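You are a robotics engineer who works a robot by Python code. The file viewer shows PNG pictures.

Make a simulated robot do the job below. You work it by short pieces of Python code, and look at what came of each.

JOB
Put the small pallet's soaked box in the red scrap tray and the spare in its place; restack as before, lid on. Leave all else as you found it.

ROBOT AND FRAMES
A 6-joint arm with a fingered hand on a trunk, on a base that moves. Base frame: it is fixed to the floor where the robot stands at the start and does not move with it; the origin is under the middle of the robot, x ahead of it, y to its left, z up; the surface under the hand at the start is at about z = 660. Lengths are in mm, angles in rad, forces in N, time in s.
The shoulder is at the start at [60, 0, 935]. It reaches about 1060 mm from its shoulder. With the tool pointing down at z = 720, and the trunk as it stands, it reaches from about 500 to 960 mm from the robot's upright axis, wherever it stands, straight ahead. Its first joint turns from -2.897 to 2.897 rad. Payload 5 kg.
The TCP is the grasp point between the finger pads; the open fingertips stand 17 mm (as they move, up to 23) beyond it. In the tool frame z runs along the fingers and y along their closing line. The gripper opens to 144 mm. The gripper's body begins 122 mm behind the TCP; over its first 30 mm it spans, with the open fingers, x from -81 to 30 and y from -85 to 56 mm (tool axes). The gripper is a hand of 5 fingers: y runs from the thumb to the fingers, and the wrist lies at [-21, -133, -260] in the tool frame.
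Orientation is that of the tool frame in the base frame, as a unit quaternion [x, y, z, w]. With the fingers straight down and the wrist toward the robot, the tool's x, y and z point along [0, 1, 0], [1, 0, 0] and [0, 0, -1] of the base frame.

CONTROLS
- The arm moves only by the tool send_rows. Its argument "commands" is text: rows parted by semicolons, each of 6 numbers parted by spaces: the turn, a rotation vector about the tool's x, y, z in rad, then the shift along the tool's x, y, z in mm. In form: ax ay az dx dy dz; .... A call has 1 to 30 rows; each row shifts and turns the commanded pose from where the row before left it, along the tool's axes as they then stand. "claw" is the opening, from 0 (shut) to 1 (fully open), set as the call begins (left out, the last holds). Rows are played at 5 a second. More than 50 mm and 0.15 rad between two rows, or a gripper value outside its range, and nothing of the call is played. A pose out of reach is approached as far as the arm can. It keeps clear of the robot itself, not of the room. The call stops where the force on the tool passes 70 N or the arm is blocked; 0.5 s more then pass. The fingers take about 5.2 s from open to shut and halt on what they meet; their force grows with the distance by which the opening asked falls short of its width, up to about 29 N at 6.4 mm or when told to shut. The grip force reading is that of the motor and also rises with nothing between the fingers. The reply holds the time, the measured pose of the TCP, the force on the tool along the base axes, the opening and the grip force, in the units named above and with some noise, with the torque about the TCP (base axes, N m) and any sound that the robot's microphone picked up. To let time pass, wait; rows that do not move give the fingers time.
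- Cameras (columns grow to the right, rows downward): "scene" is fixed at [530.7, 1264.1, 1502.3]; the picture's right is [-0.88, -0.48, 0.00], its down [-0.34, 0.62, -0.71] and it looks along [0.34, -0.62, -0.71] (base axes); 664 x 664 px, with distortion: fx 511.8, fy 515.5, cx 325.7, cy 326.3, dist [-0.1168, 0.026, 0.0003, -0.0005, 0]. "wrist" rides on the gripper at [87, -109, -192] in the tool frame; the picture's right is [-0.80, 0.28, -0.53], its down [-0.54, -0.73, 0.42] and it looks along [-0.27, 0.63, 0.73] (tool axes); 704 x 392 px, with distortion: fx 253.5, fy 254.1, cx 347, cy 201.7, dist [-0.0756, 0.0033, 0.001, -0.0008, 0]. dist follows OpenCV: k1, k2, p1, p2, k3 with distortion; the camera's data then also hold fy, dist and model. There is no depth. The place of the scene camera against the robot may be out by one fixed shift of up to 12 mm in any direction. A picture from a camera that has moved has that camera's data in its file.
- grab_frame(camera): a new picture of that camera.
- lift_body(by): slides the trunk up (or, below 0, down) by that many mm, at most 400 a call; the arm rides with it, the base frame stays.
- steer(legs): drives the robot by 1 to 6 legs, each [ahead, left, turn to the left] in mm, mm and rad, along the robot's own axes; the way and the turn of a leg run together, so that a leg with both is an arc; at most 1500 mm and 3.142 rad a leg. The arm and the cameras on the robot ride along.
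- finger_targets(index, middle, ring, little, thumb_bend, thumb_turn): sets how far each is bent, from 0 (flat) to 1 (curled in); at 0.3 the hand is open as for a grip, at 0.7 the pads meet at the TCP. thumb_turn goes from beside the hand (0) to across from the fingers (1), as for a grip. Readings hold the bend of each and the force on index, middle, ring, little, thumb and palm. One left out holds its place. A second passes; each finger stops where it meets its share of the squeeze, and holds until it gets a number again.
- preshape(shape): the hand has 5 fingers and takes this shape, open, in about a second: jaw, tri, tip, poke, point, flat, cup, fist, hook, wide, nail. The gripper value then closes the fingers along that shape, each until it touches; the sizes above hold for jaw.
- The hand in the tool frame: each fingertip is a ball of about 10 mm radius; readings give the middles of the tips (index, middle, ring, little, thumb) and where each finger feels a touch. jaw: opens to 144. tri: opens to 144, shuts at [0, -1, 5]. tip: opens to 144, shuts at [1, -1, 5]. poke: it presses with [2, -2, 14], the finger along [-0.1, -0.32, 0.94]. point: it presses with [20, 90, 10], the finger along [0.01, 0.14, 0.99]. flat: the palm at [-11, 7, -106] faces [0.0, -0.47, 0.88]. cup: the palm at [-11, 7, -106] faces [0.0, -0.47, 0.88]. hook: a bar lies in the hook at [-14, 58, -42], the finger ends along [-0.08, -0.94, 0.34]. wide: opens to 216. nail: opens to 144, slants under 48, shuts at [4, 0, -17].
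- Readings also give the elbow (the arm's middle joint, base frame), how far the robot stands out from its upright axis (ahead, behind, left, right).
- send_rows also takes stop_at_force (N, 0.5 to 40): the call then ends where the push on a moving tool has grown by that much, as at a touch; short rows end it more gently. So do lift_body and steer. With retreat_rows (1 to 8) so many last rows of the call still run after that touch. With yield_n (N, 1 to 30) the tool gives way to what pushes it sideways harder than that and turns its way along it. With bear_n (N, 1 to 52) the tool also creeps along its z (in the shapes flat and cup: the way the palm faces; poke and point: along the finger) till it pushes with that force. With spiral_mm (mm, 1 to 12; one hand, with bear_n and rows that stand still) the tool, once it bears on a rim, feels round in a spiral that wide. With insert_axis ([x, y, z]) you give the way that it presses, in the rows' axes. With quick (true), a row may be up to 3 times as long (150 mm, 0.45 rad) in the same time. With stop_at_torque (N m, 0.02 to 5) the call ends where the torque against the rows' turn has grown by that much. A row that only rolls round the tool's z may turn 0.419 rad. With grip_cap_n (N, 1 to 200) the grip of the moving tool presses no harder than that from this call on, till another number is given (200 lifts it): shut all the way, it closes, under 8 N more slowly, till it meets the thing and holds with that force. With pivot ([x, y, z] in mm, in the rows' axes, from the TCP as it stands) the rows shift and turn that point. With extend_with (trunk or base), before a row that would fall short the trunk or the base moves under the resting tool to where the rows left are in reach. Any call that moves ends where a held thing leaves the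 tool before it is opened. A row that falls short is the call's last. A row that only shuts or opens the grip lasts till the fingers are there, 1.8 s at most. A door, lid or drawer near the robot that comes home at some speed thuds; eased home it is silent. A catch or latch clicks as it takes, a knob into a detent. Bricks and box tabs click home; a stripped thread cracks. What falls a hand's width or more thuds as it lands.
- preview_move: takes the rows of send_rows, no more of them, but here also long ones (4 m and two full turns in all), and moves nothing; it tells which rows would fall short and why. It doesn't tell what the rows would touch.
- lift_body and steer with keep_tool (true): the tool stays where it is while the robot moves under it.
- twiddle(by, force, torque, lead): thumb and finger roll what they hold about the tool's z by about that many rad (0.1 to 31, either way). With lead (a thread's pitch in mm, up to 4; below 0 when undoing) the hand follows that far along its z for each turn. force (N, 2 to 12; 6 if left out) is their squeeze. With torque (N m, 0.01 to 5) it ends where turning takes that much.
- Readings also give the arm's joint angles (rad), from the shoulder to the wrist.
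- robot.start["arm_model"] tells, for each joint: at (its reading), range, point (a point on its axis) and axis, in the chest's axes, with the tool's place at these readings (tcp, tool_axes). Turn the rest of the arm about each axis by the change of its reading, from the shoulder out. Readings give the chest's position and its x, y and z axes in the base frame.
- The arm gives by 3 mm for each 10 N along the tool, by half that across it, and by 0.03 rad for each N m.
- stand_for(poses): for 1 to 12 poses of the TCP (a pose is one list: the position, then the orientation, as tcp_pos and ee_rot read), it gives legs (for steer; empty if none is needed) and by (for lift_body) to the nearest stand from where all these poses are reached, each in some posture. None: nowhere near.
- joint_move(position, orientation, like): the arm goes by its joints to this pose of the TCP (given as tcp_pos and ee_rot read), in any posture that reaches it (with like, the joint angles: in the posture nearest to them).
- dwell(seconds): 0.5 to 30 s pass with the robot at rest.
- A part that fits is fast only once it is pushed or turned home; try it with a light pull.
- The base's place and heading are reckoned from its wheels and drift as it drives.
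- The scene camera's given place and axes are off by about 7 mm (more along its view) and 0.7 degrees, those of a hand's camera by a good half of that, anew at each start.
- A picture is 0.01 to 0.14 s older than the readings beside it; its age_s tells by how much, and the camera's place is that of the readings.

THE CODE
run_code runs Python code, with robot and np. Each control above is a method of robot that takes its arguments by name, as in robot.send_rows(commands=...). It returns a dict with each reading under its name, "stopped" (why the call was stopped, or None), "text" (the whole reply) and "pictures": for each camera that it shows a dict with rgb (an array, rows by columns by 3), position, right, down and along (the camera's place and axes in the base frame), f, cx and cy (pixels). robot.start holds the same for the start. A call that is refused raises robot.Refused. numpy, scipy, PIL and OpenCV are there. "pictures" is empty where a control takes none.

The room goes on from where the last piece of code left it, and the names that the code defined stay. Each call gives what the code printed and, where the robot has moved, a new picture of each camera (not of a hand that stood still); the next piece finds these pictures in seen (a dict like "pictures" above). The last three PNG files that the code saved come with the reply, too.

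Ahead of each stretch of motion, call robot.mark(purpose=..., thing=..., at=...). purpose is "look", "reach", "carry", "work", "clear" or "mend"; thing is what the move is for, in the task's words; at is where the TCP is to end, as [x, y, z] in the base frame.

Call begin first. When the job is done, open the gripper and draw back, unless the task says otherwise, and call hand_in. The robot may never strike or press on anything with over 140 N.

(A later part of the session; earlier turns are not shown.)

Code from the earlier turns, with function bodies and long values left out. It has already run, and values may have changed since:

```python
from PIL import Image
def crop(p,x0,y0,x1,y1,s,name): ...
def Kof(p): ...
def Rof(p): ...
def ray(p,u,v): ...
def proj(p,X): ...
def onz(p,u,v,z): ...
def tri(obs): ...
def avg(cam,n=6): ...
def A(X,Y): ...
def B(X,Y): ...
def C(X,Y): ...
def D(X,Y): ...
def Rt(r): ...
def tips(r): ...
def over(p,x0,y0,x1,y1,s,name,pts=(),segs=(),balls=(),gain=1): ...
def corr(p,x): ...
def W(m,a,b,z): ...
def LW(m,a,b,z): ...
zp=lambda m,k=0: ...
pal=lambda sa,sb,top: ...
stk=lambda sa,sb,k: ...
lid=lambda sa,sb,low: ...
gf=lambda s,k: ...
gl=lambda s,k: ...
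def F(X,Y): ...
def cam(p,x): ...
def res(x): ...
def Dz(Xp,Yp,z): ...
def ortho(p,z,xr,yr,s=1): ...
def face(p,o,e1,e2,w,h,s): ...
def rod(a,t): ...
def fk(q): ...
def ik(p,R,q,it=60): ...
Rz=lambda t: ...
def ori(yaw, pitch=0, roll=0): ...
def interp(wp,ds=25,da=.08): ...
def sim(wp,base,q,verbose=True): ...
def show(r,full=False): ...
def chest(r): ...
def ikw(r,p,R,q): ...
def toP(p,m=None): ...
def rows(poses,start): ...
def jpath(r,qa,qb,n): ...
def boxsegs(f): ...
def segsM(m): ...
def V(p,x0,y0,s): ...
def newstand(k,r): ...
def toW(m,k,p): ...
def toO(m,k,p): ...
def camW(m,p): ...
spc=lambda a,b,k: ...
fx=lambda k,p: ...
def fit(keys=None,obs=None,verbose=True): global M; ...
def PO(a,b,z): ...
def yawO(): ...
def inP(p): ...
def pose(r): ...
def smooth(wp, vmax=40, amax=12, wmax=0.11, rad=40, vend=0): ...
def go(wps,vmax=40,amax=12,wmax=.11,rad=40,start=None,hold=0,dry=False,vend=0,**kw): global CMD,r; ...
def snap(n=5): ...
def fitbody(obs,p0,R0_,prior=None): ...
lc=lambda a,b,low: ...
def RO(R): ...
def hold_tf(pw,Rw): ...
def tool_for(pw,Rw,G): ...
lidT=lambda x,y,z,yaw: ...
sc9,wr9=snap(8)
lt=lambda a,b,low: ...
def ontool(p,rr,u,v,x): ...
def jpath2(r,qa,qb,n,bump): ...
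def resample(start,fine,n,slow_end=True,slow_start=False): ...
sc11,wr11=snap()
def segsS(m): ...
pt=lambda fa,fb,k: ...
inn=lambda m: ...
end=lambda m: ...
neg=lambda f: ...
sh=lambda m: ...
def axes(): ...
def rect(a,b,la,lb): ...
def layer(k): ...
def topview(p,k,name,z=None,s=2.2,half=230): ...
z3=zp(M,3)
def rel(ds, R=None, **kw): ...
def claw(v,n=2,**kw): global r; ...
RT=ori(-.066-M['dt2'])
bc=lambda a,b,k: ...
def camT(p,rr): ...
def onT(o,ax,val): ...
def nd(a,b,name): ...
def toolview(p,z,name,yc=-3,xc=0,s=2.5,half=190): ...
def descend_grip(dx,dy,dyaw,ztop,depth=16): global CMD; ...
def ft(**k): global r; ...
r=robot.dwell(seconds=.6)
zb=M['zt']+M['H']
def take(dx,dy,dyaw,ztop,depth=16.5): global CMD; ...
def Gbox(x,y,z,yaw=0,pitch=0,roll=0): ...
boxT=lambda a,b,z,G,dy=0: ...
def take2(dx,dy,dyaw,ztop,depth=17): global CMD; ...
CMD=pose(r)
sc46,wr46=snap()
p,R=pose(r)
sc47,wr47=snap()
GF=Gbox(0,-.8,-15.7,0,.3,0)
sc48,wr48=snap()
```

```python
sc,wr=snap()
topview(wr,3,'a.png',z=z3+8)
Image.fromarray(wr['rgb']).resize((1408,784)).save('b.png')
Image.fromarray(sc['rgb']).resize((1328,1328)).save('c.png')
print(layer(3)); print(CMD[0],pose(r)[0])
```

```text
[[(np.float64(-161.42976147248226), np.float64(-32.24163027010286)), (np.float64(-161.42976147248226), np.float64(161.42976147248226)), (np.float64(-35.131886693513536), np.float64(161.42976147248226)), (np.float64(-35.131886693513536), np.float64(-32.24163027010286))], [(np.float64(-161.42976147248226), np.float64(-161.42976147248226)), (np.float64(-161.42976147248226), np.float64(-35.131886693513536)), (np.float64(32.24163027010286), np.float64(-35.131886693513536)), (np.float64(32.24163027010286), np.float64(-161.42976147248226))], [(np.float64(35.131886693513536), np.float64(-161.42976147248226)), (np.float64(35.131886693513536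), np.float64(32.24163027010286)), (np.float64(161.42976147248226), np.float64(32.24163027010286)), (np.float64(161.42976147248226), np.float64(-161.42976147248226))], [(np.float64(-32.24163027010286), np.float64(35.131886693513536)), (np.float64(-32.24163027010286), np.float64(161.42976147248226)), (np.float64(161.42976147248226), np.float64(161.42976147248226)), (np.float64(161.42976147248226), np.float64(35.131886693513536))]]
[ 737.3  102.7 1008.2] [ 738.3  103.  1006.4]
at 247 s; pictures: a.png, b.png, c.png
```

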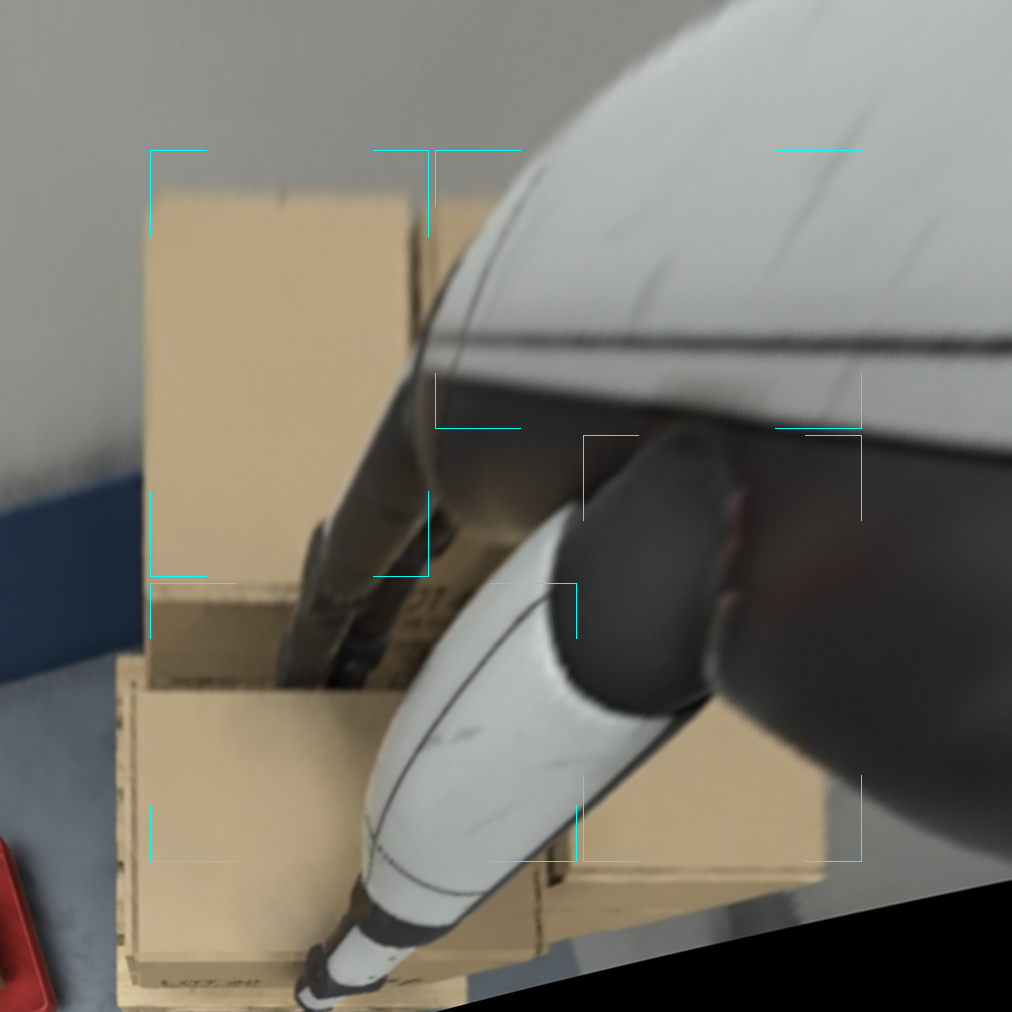

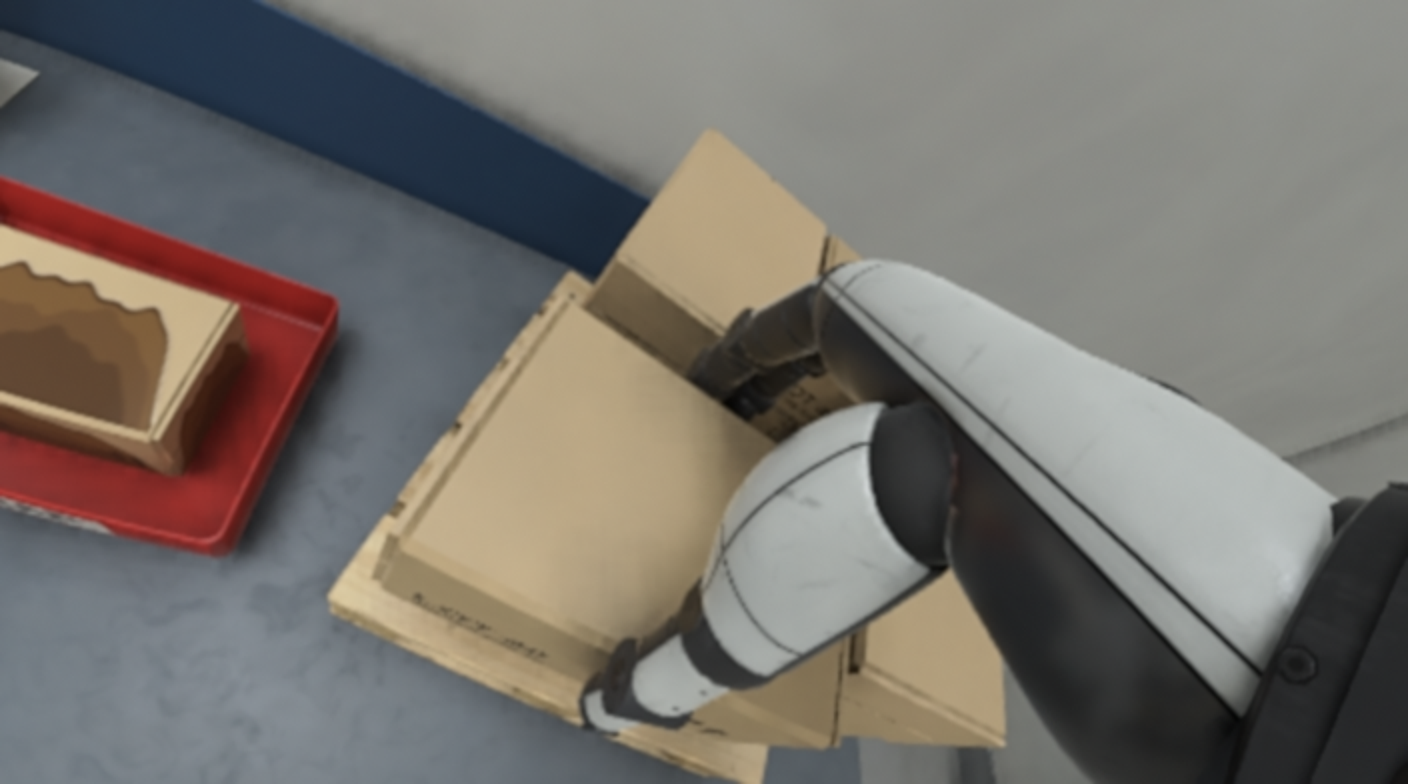

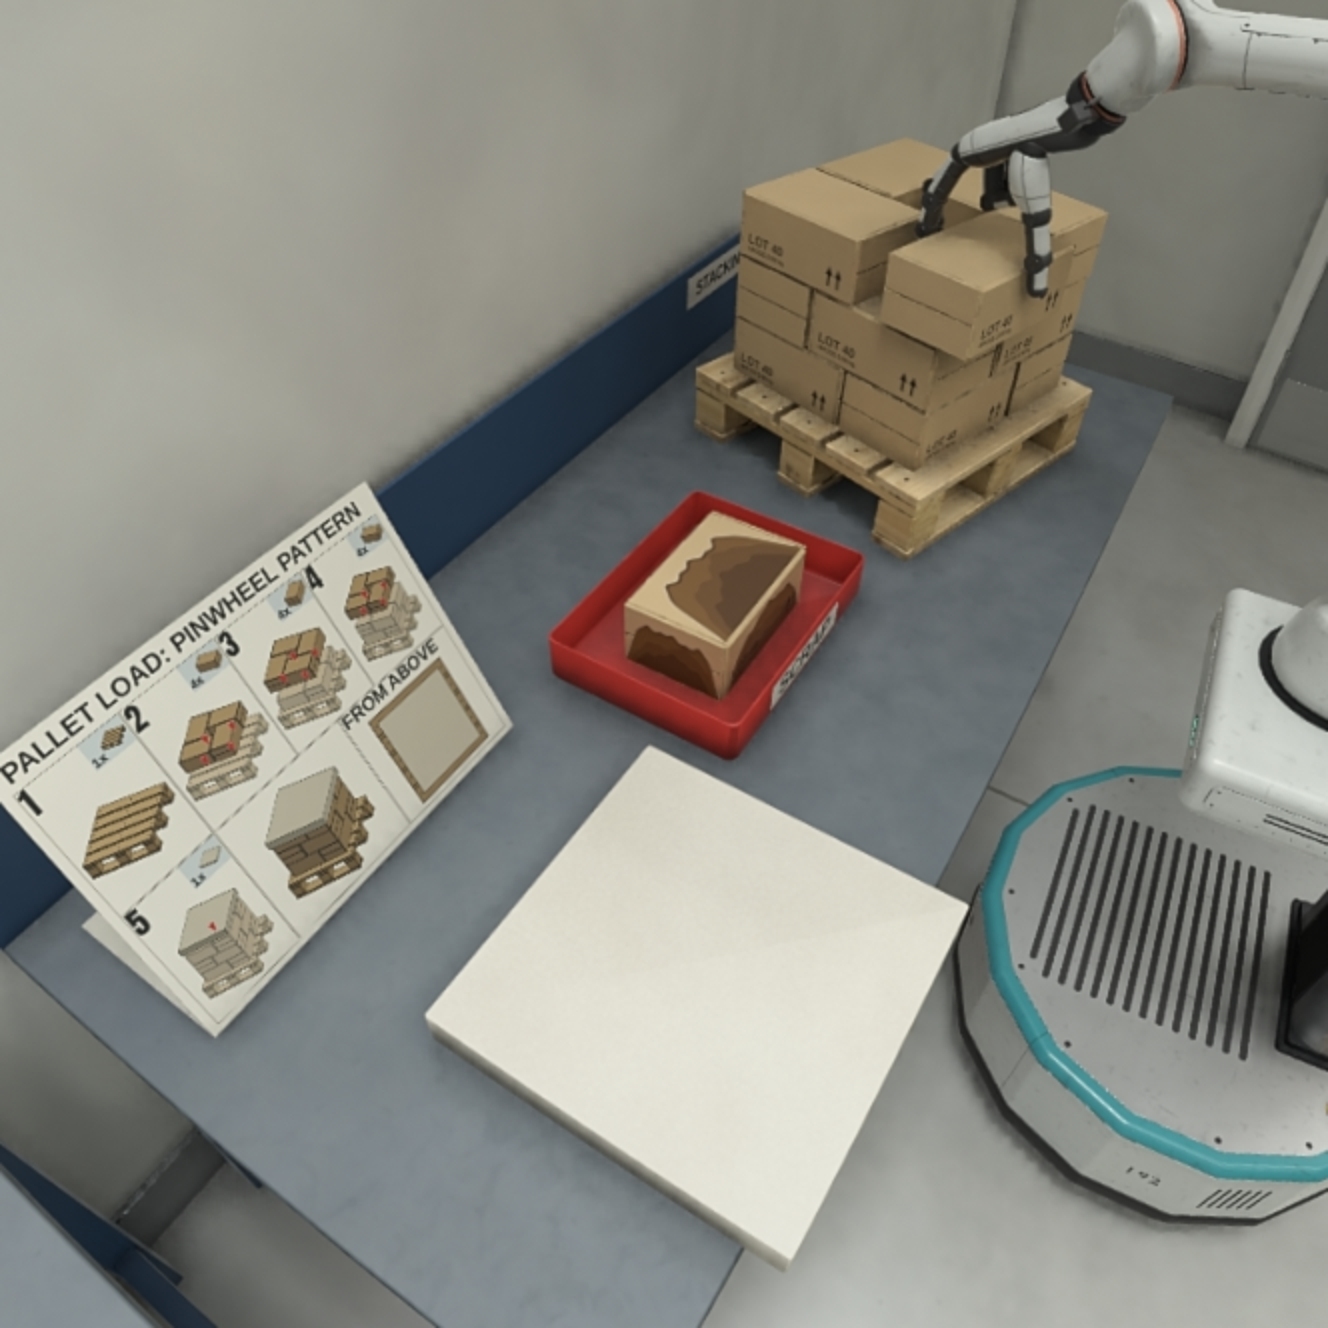

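```python
robot.mark(purpose='carry',thing='top front box',at=[float(v) for v in PO(-135,67,995)])
CMD=pose(r); rel([(3,-11.5,-3),(3,-11.5,-12)],vmax=3,amax=2,rad=3,stop_at_force=13,hold=2)
print(inP(r['tcp_pos']),r.get('mean force'),r.get('touch'))
sc,wr=snap()
topview(wr,3,'a.png')
crop(sc,330,40,590,300,5,'b.png')
```

```text
10 rows; stopped None err [-0.5 -0.1  4.3] F [0.1, 1.5, 0.8] M [-0.08, -0.28, 0.03] gap 125.3 ff [16.4, 12.0, 0.0, 0.0, 27.8, 0.0] {'mean force': [-0.88, 0.85, 0.34], 'touch': [[11.8, 61.2, 4.8], [-13.1, 60.8, 6.3], None, None, [-0.4, -65.7, -16.8]]}
[-135.7   66.8  998.7] [-0.88, 0.85, 0.34] [[11.8, 61.2, 4.8], [-13.1, 60.8, 6.3], None, None, [-0.4, -65.7, -16.8]]
at 249 s; pictures: scene, wrist, a.png, b.png
```

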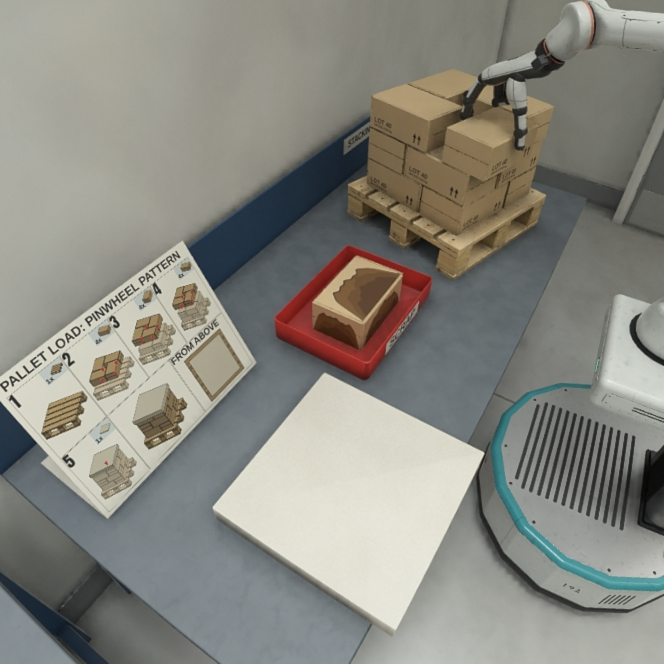

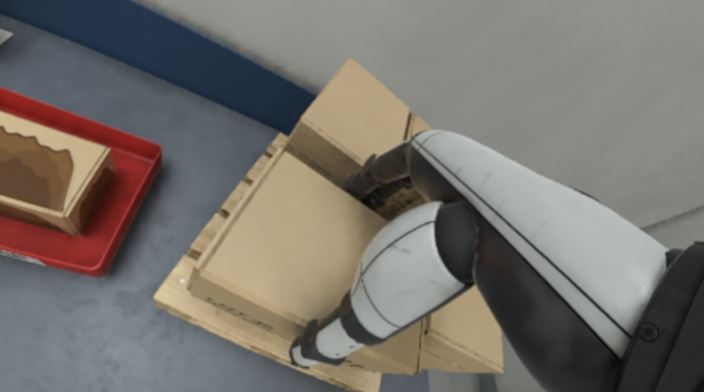

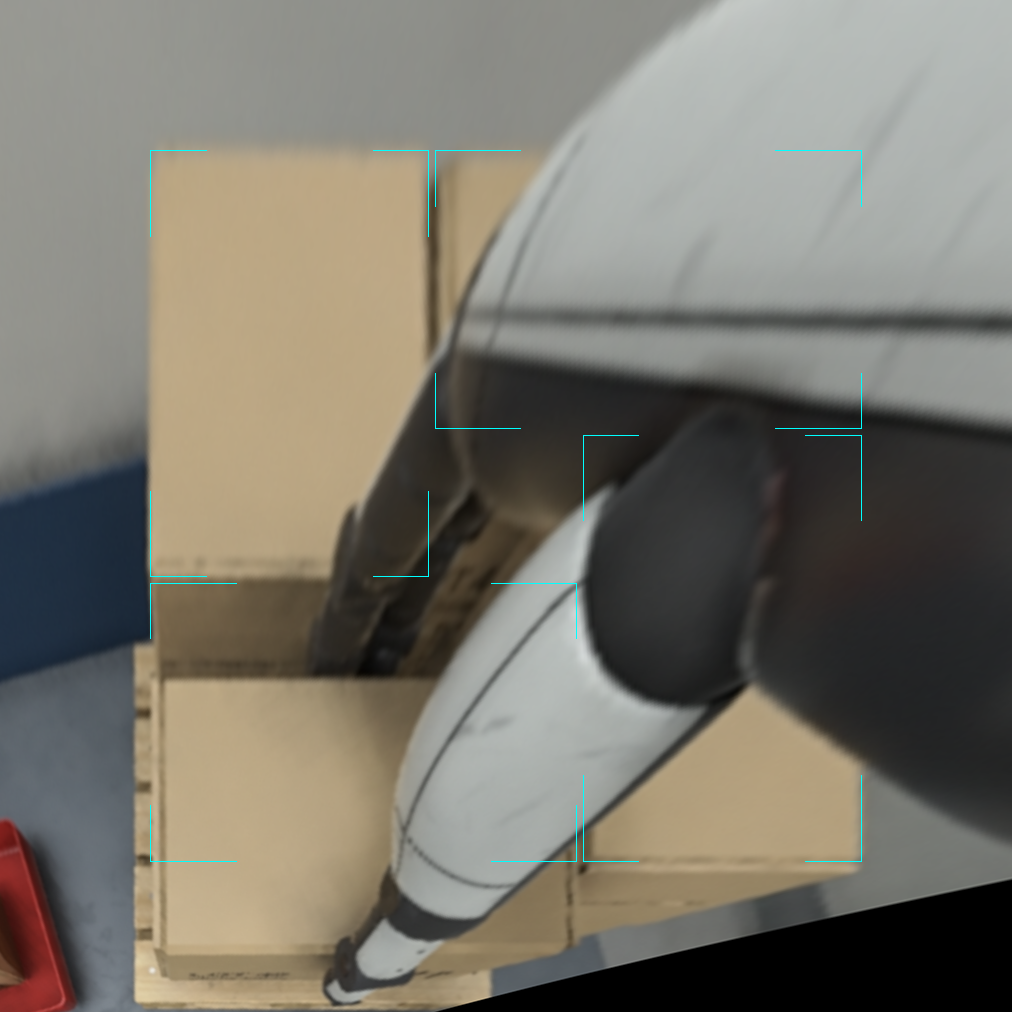

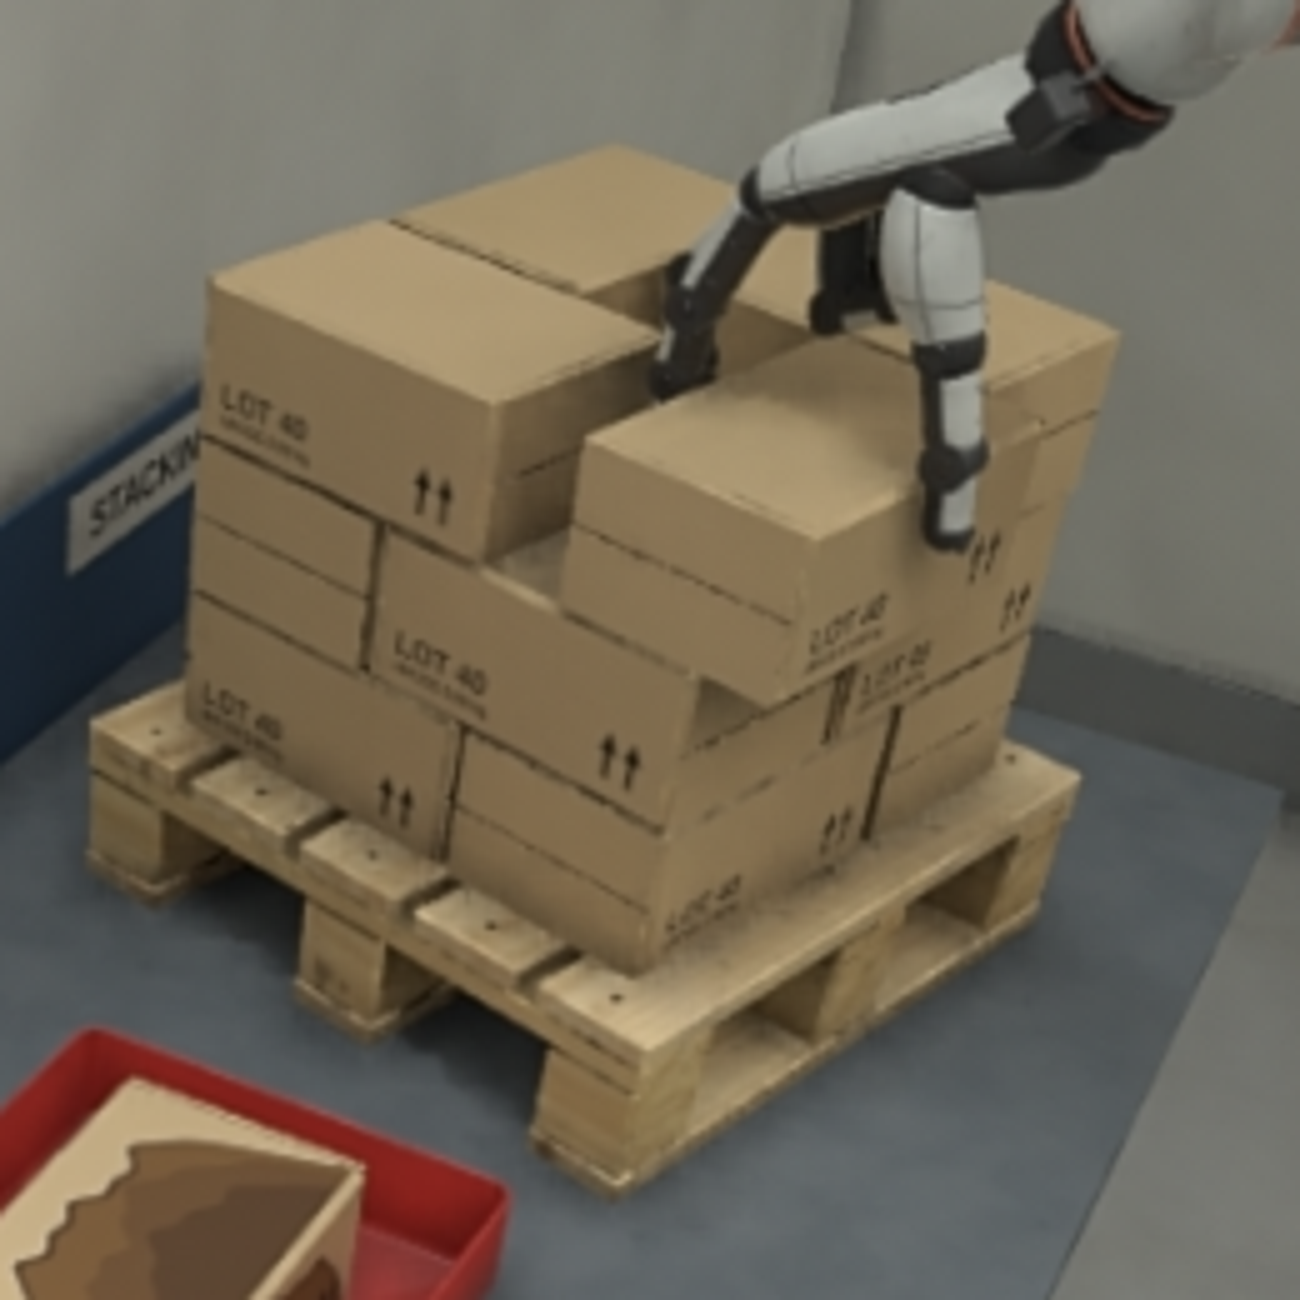

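```python
robot.mark(purpose='reach',thing='top front box',at=[float(v) for v in PO(-134,6.5,1004)])
ft(thumb_bend=.18,middle=.33)
print(inP(CMD[0]))
```

```text
ft {'thumb_bend': 0.18, 'middle': 0.33} bend [0.37, 0.33, 1.0, 1.0, 0.21, 0.98] tips [[13.2, 68.5, 5.7], [-12.5, 76.2, 5.9], [-3.9, -98.1, -3.5]] ff [1.9, 0.1, 0.1, 0.0, 0.1, 0.0] grip 1.0 F [2.2, -0.9, 0.2] touch [[12.8, 61.1, 4.3], None, None, None, None] fingers [-134.8   65.7  994.7]
[-135.3   67.1  994.4]
at 250 s; pictures: scene, wrist
```

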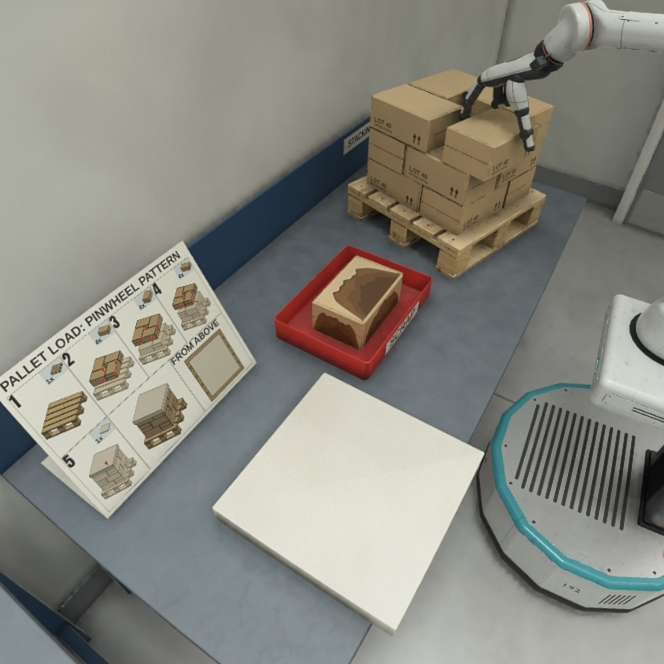

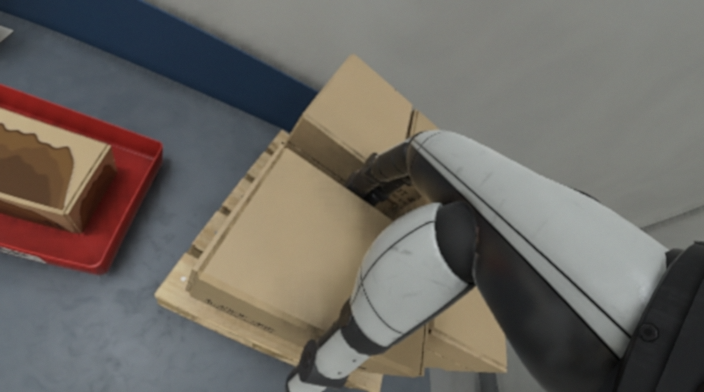

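```python
rel([(3,-3,5),(3,-25,12),(3,-61,10)],vmax=5,amax=2.5,rad=6,stop_at_force=4)
print(inP(r['tcp_pos']),r.get('touch'))
sc,wr=snap()
topview(wr,3,'a.png')
crop(sc,330,40,590,300,5,'b.png')
```

```text
15 rows; stopped None err [-0.8 -1.   0.5] F [0.8, 0.9, -0.4] M [-0.01, -0.01, 0.0] gap 151.8 ff [0.7, 0.0, 0.0, 0.0, 0.0, 0.1] {'touch': [[12.8, 58.2, 6.5], None, None, None, None]}
[-132.7    4.9 1004.9] [[12.8, 58.2, 6.5], None, None, None, None]
at 253 s; pictures: scene, wrist, a.png, b.png
```

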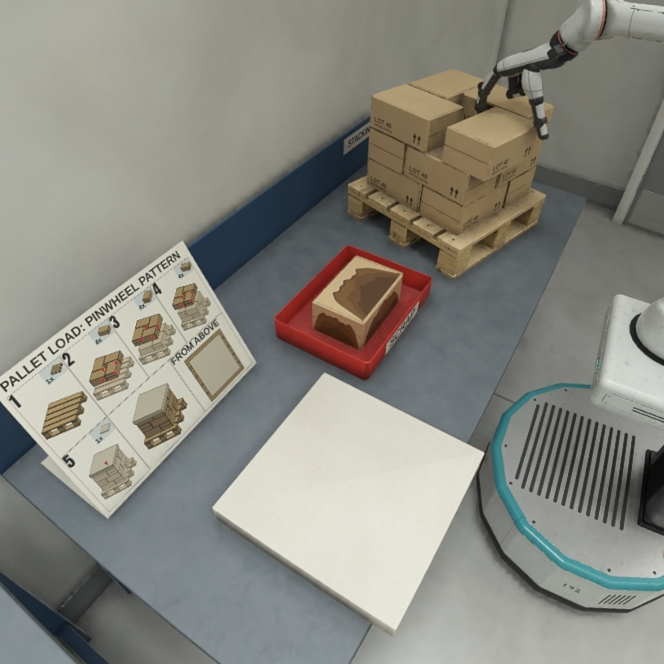

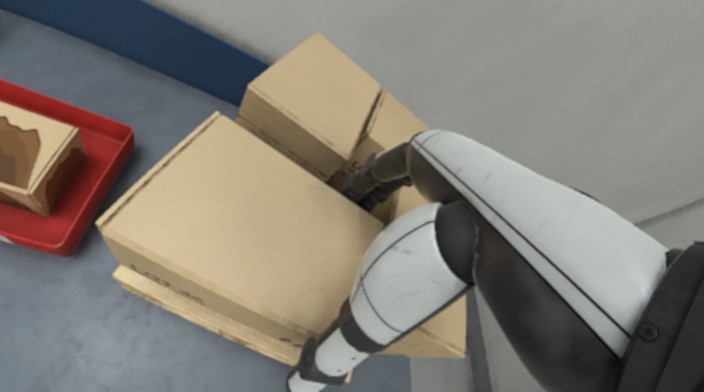

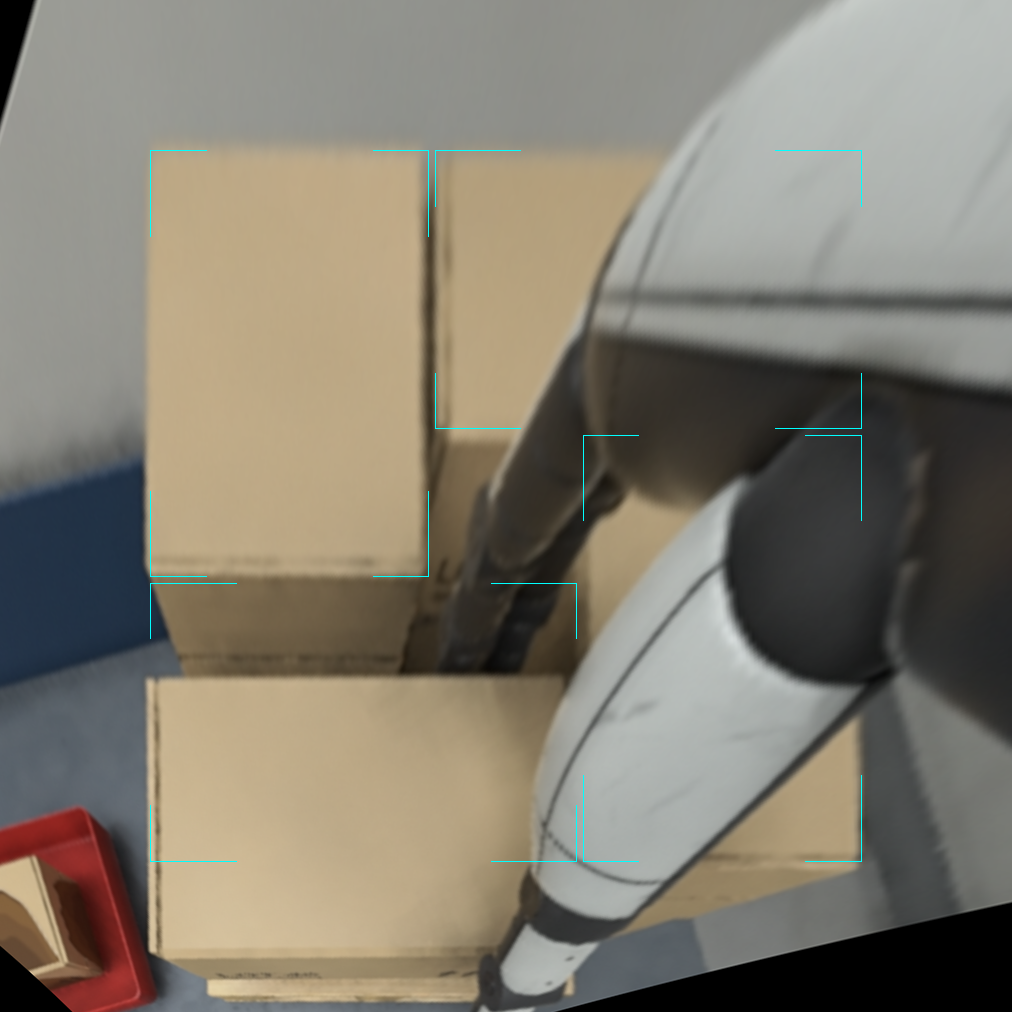

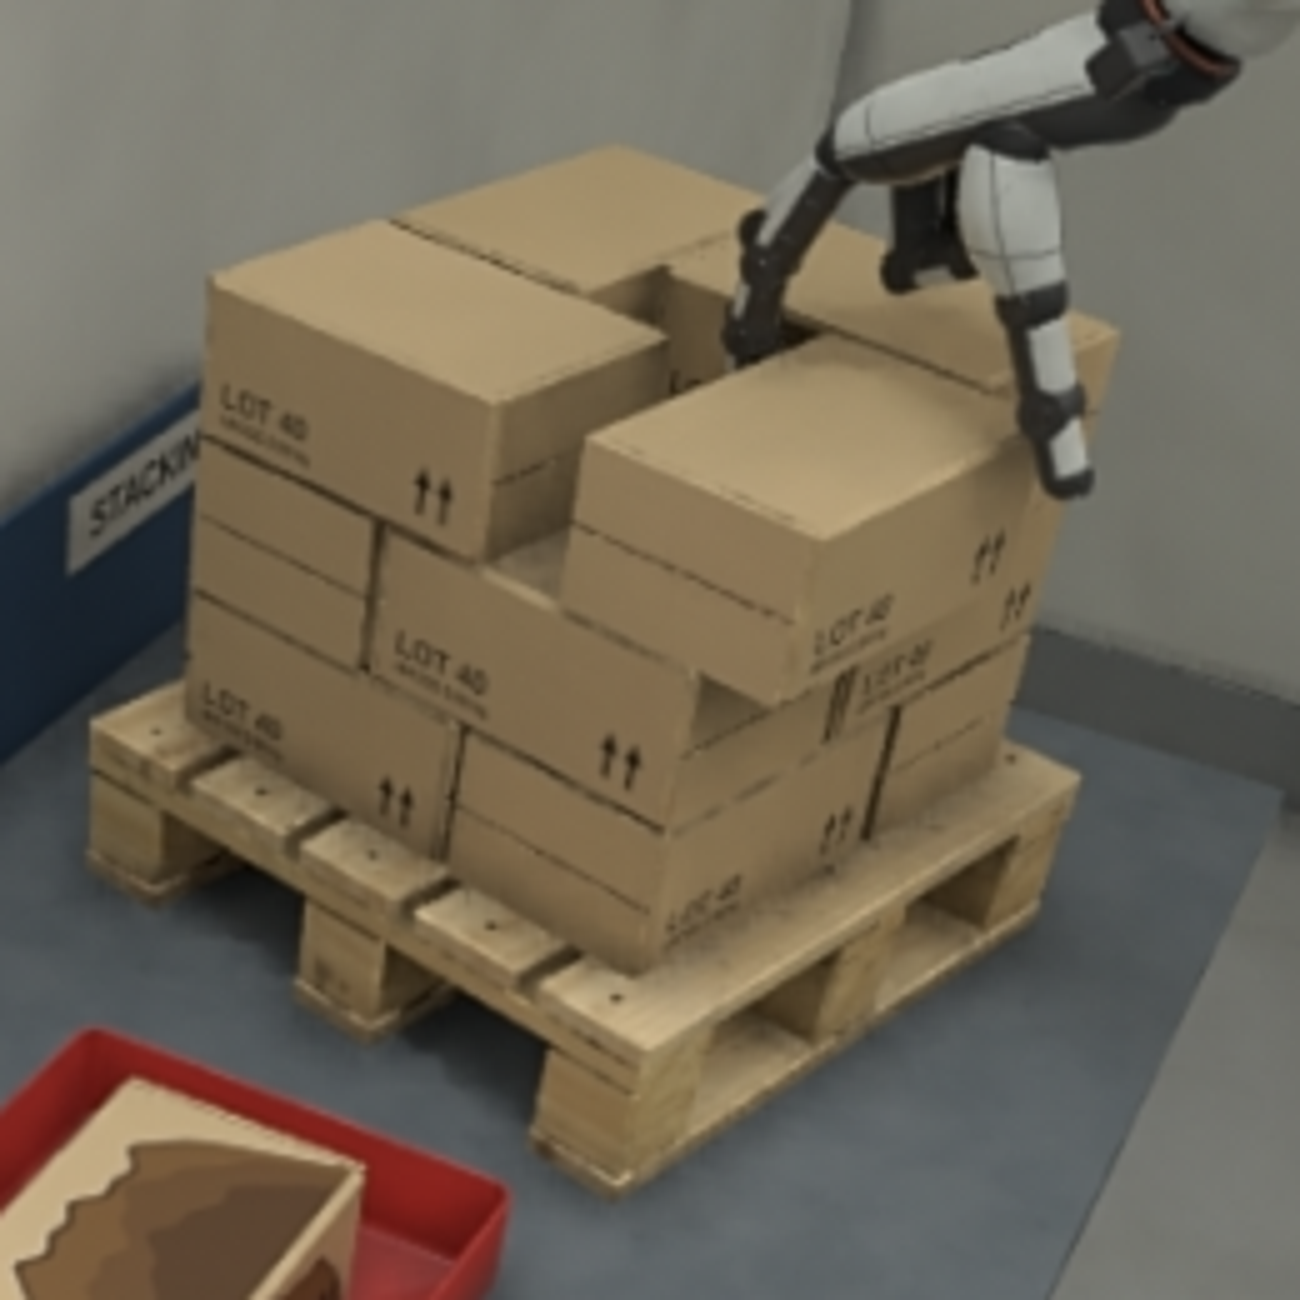

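```python
rel([(-2,0.5,0)],vmax=3,amax=3,hold=3,claw=0)
print(inP(r['tcp_pos']),r.get('touch'))
sc,wr=snap()
topview(wr,3,'a.png')
topview(wr11,3,'b.png')
```

```text
4 rows; stopped None err [-2.2 -1.2  1.7] F [-0.8, 0.1, 2.6] M [0.05, 0.01, -0.04] gap 125.6 ff [14.2, 12.7, 0.0, 0.0, 28.7, 0.0] {'mean force': [-0.73, 0.02, 0.34], 'touch': [[11.9, 62.4, 6.2], [-12.4, 63.2, 4.4], None, None, [-0.3, -65.4, -10.0]]}
[-135.9    4.7 1006.1] [[11.9, 62.4, 6.2], [-12.4, 63.2, 4.4], None, None, [-0.3, -65.4, -10.0]]
at 255 s; pictures: scene, wrist, a.png, b.png
```

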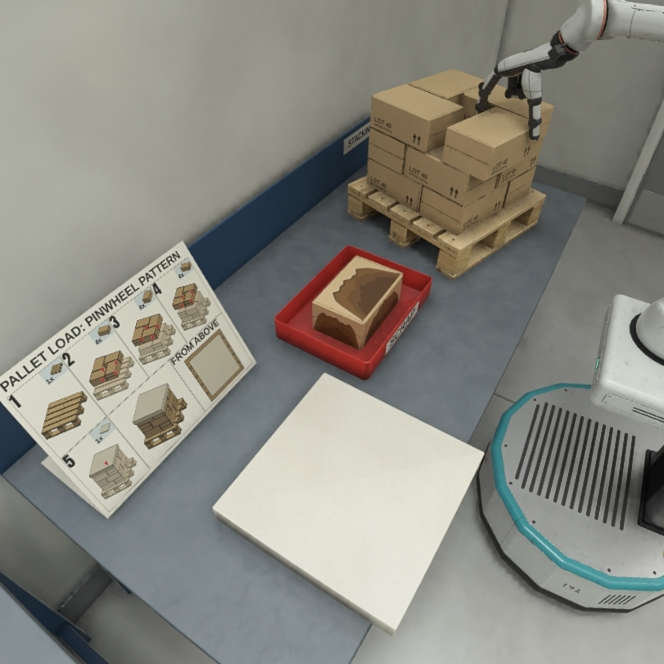

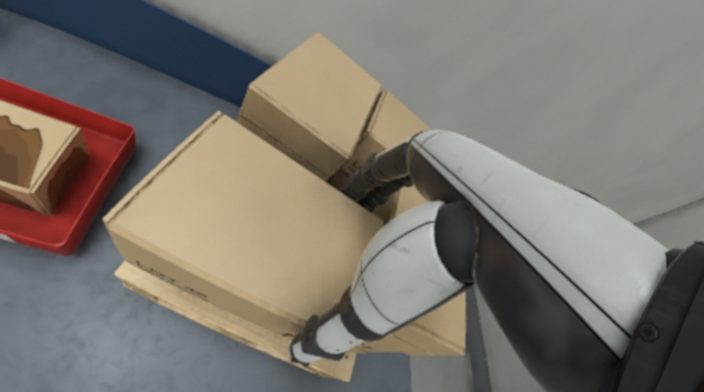

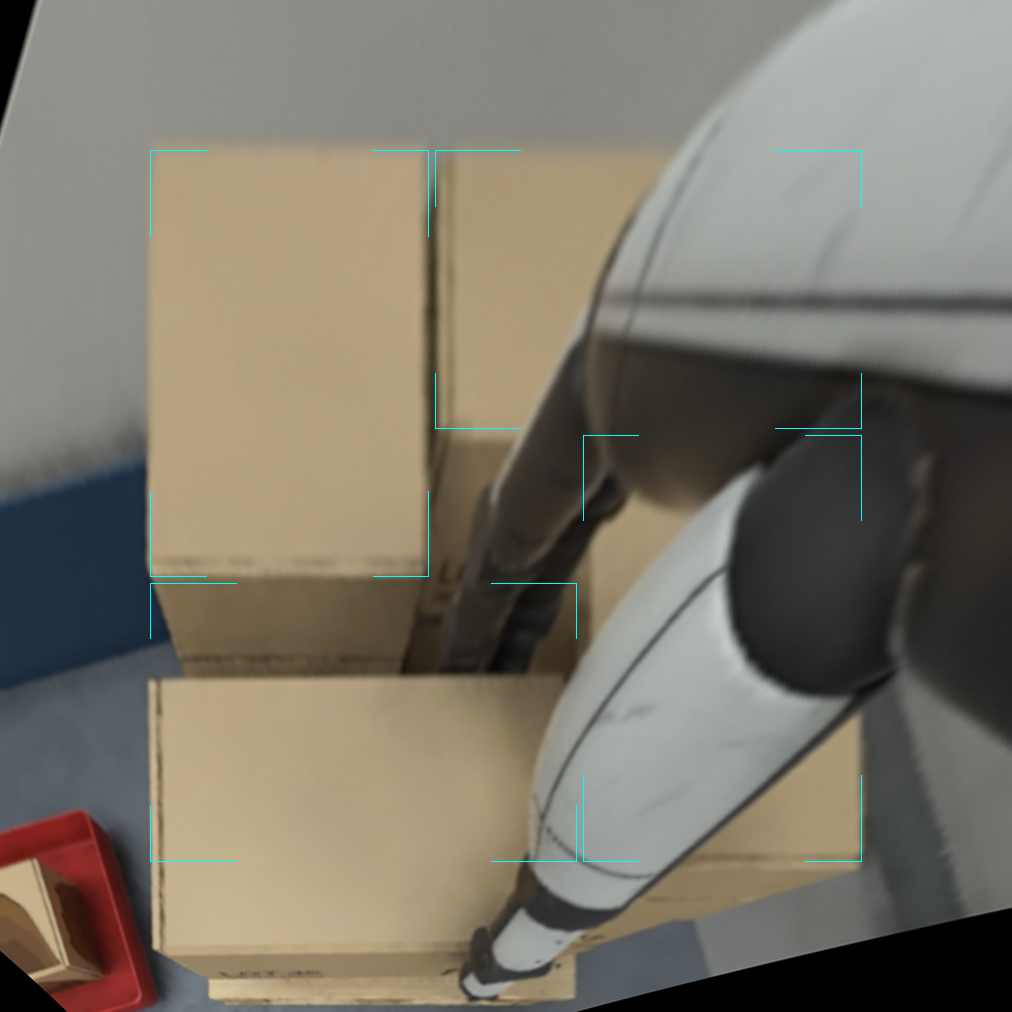

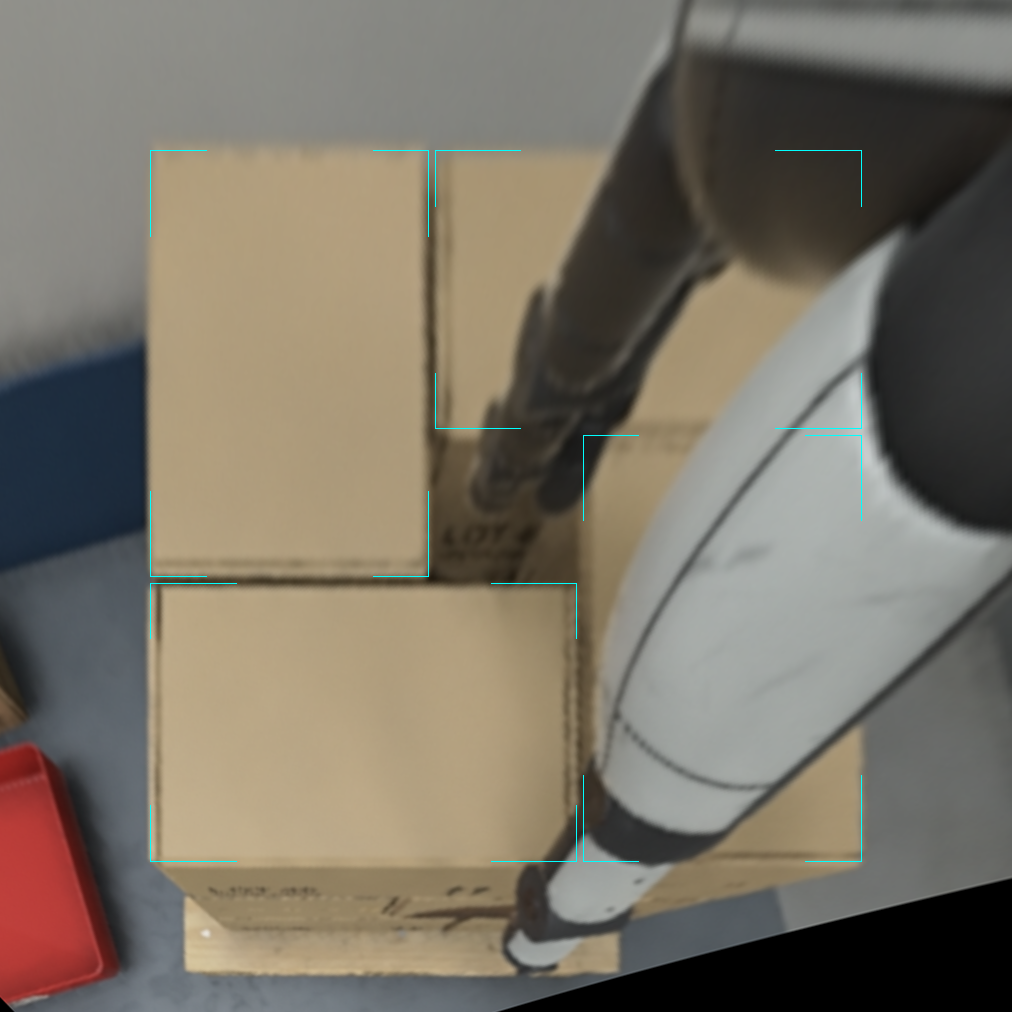

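```python
robot.mark(purpose='work',thing='top front box',at=[float(v) for v in PO(-93.5,6.5,1005)])
rel([(8,0,1.0),(41,0,1.0)],R=Rz(-.012)@CMD[1],vmax=5,amax=2,rad=4,hold=2,stop_at_force=9)
print(inP(r['tcp_pos']),r.get('touch'))
sc,wr=snap()
topview(wr,3,'a.png')
crop(sc,330,40,590,300,4,'b.png');crop(sc9,330,40,590,300,4,'c.png')
```

```text
13 rows; stopped None err [-3.5  0.2 -0.9] F [-4.0, 1.0, -0.3] M [0.01, -0.12, 0.28] gap 124.8 ff [15.0, 12.1, 0.1, 0.1, 31.5, 0.0] {'mean force': [-4.3, 1.53, -0.21], 'touch': [[12.6, 61.8, 5.9], [-11.8, 60.4, 6.3], None, None, [-0.3, -66.4, -9.6]]}
[ -96.7    5.5 1004.5] [[12.6, 61.8, 5.9], [-11.8, 60.4, 6.3], None, None, [-0.3, -66.4, -9.6]]
at 257 s; pictures: scene, wrist, a.png, b.png, c.png
```

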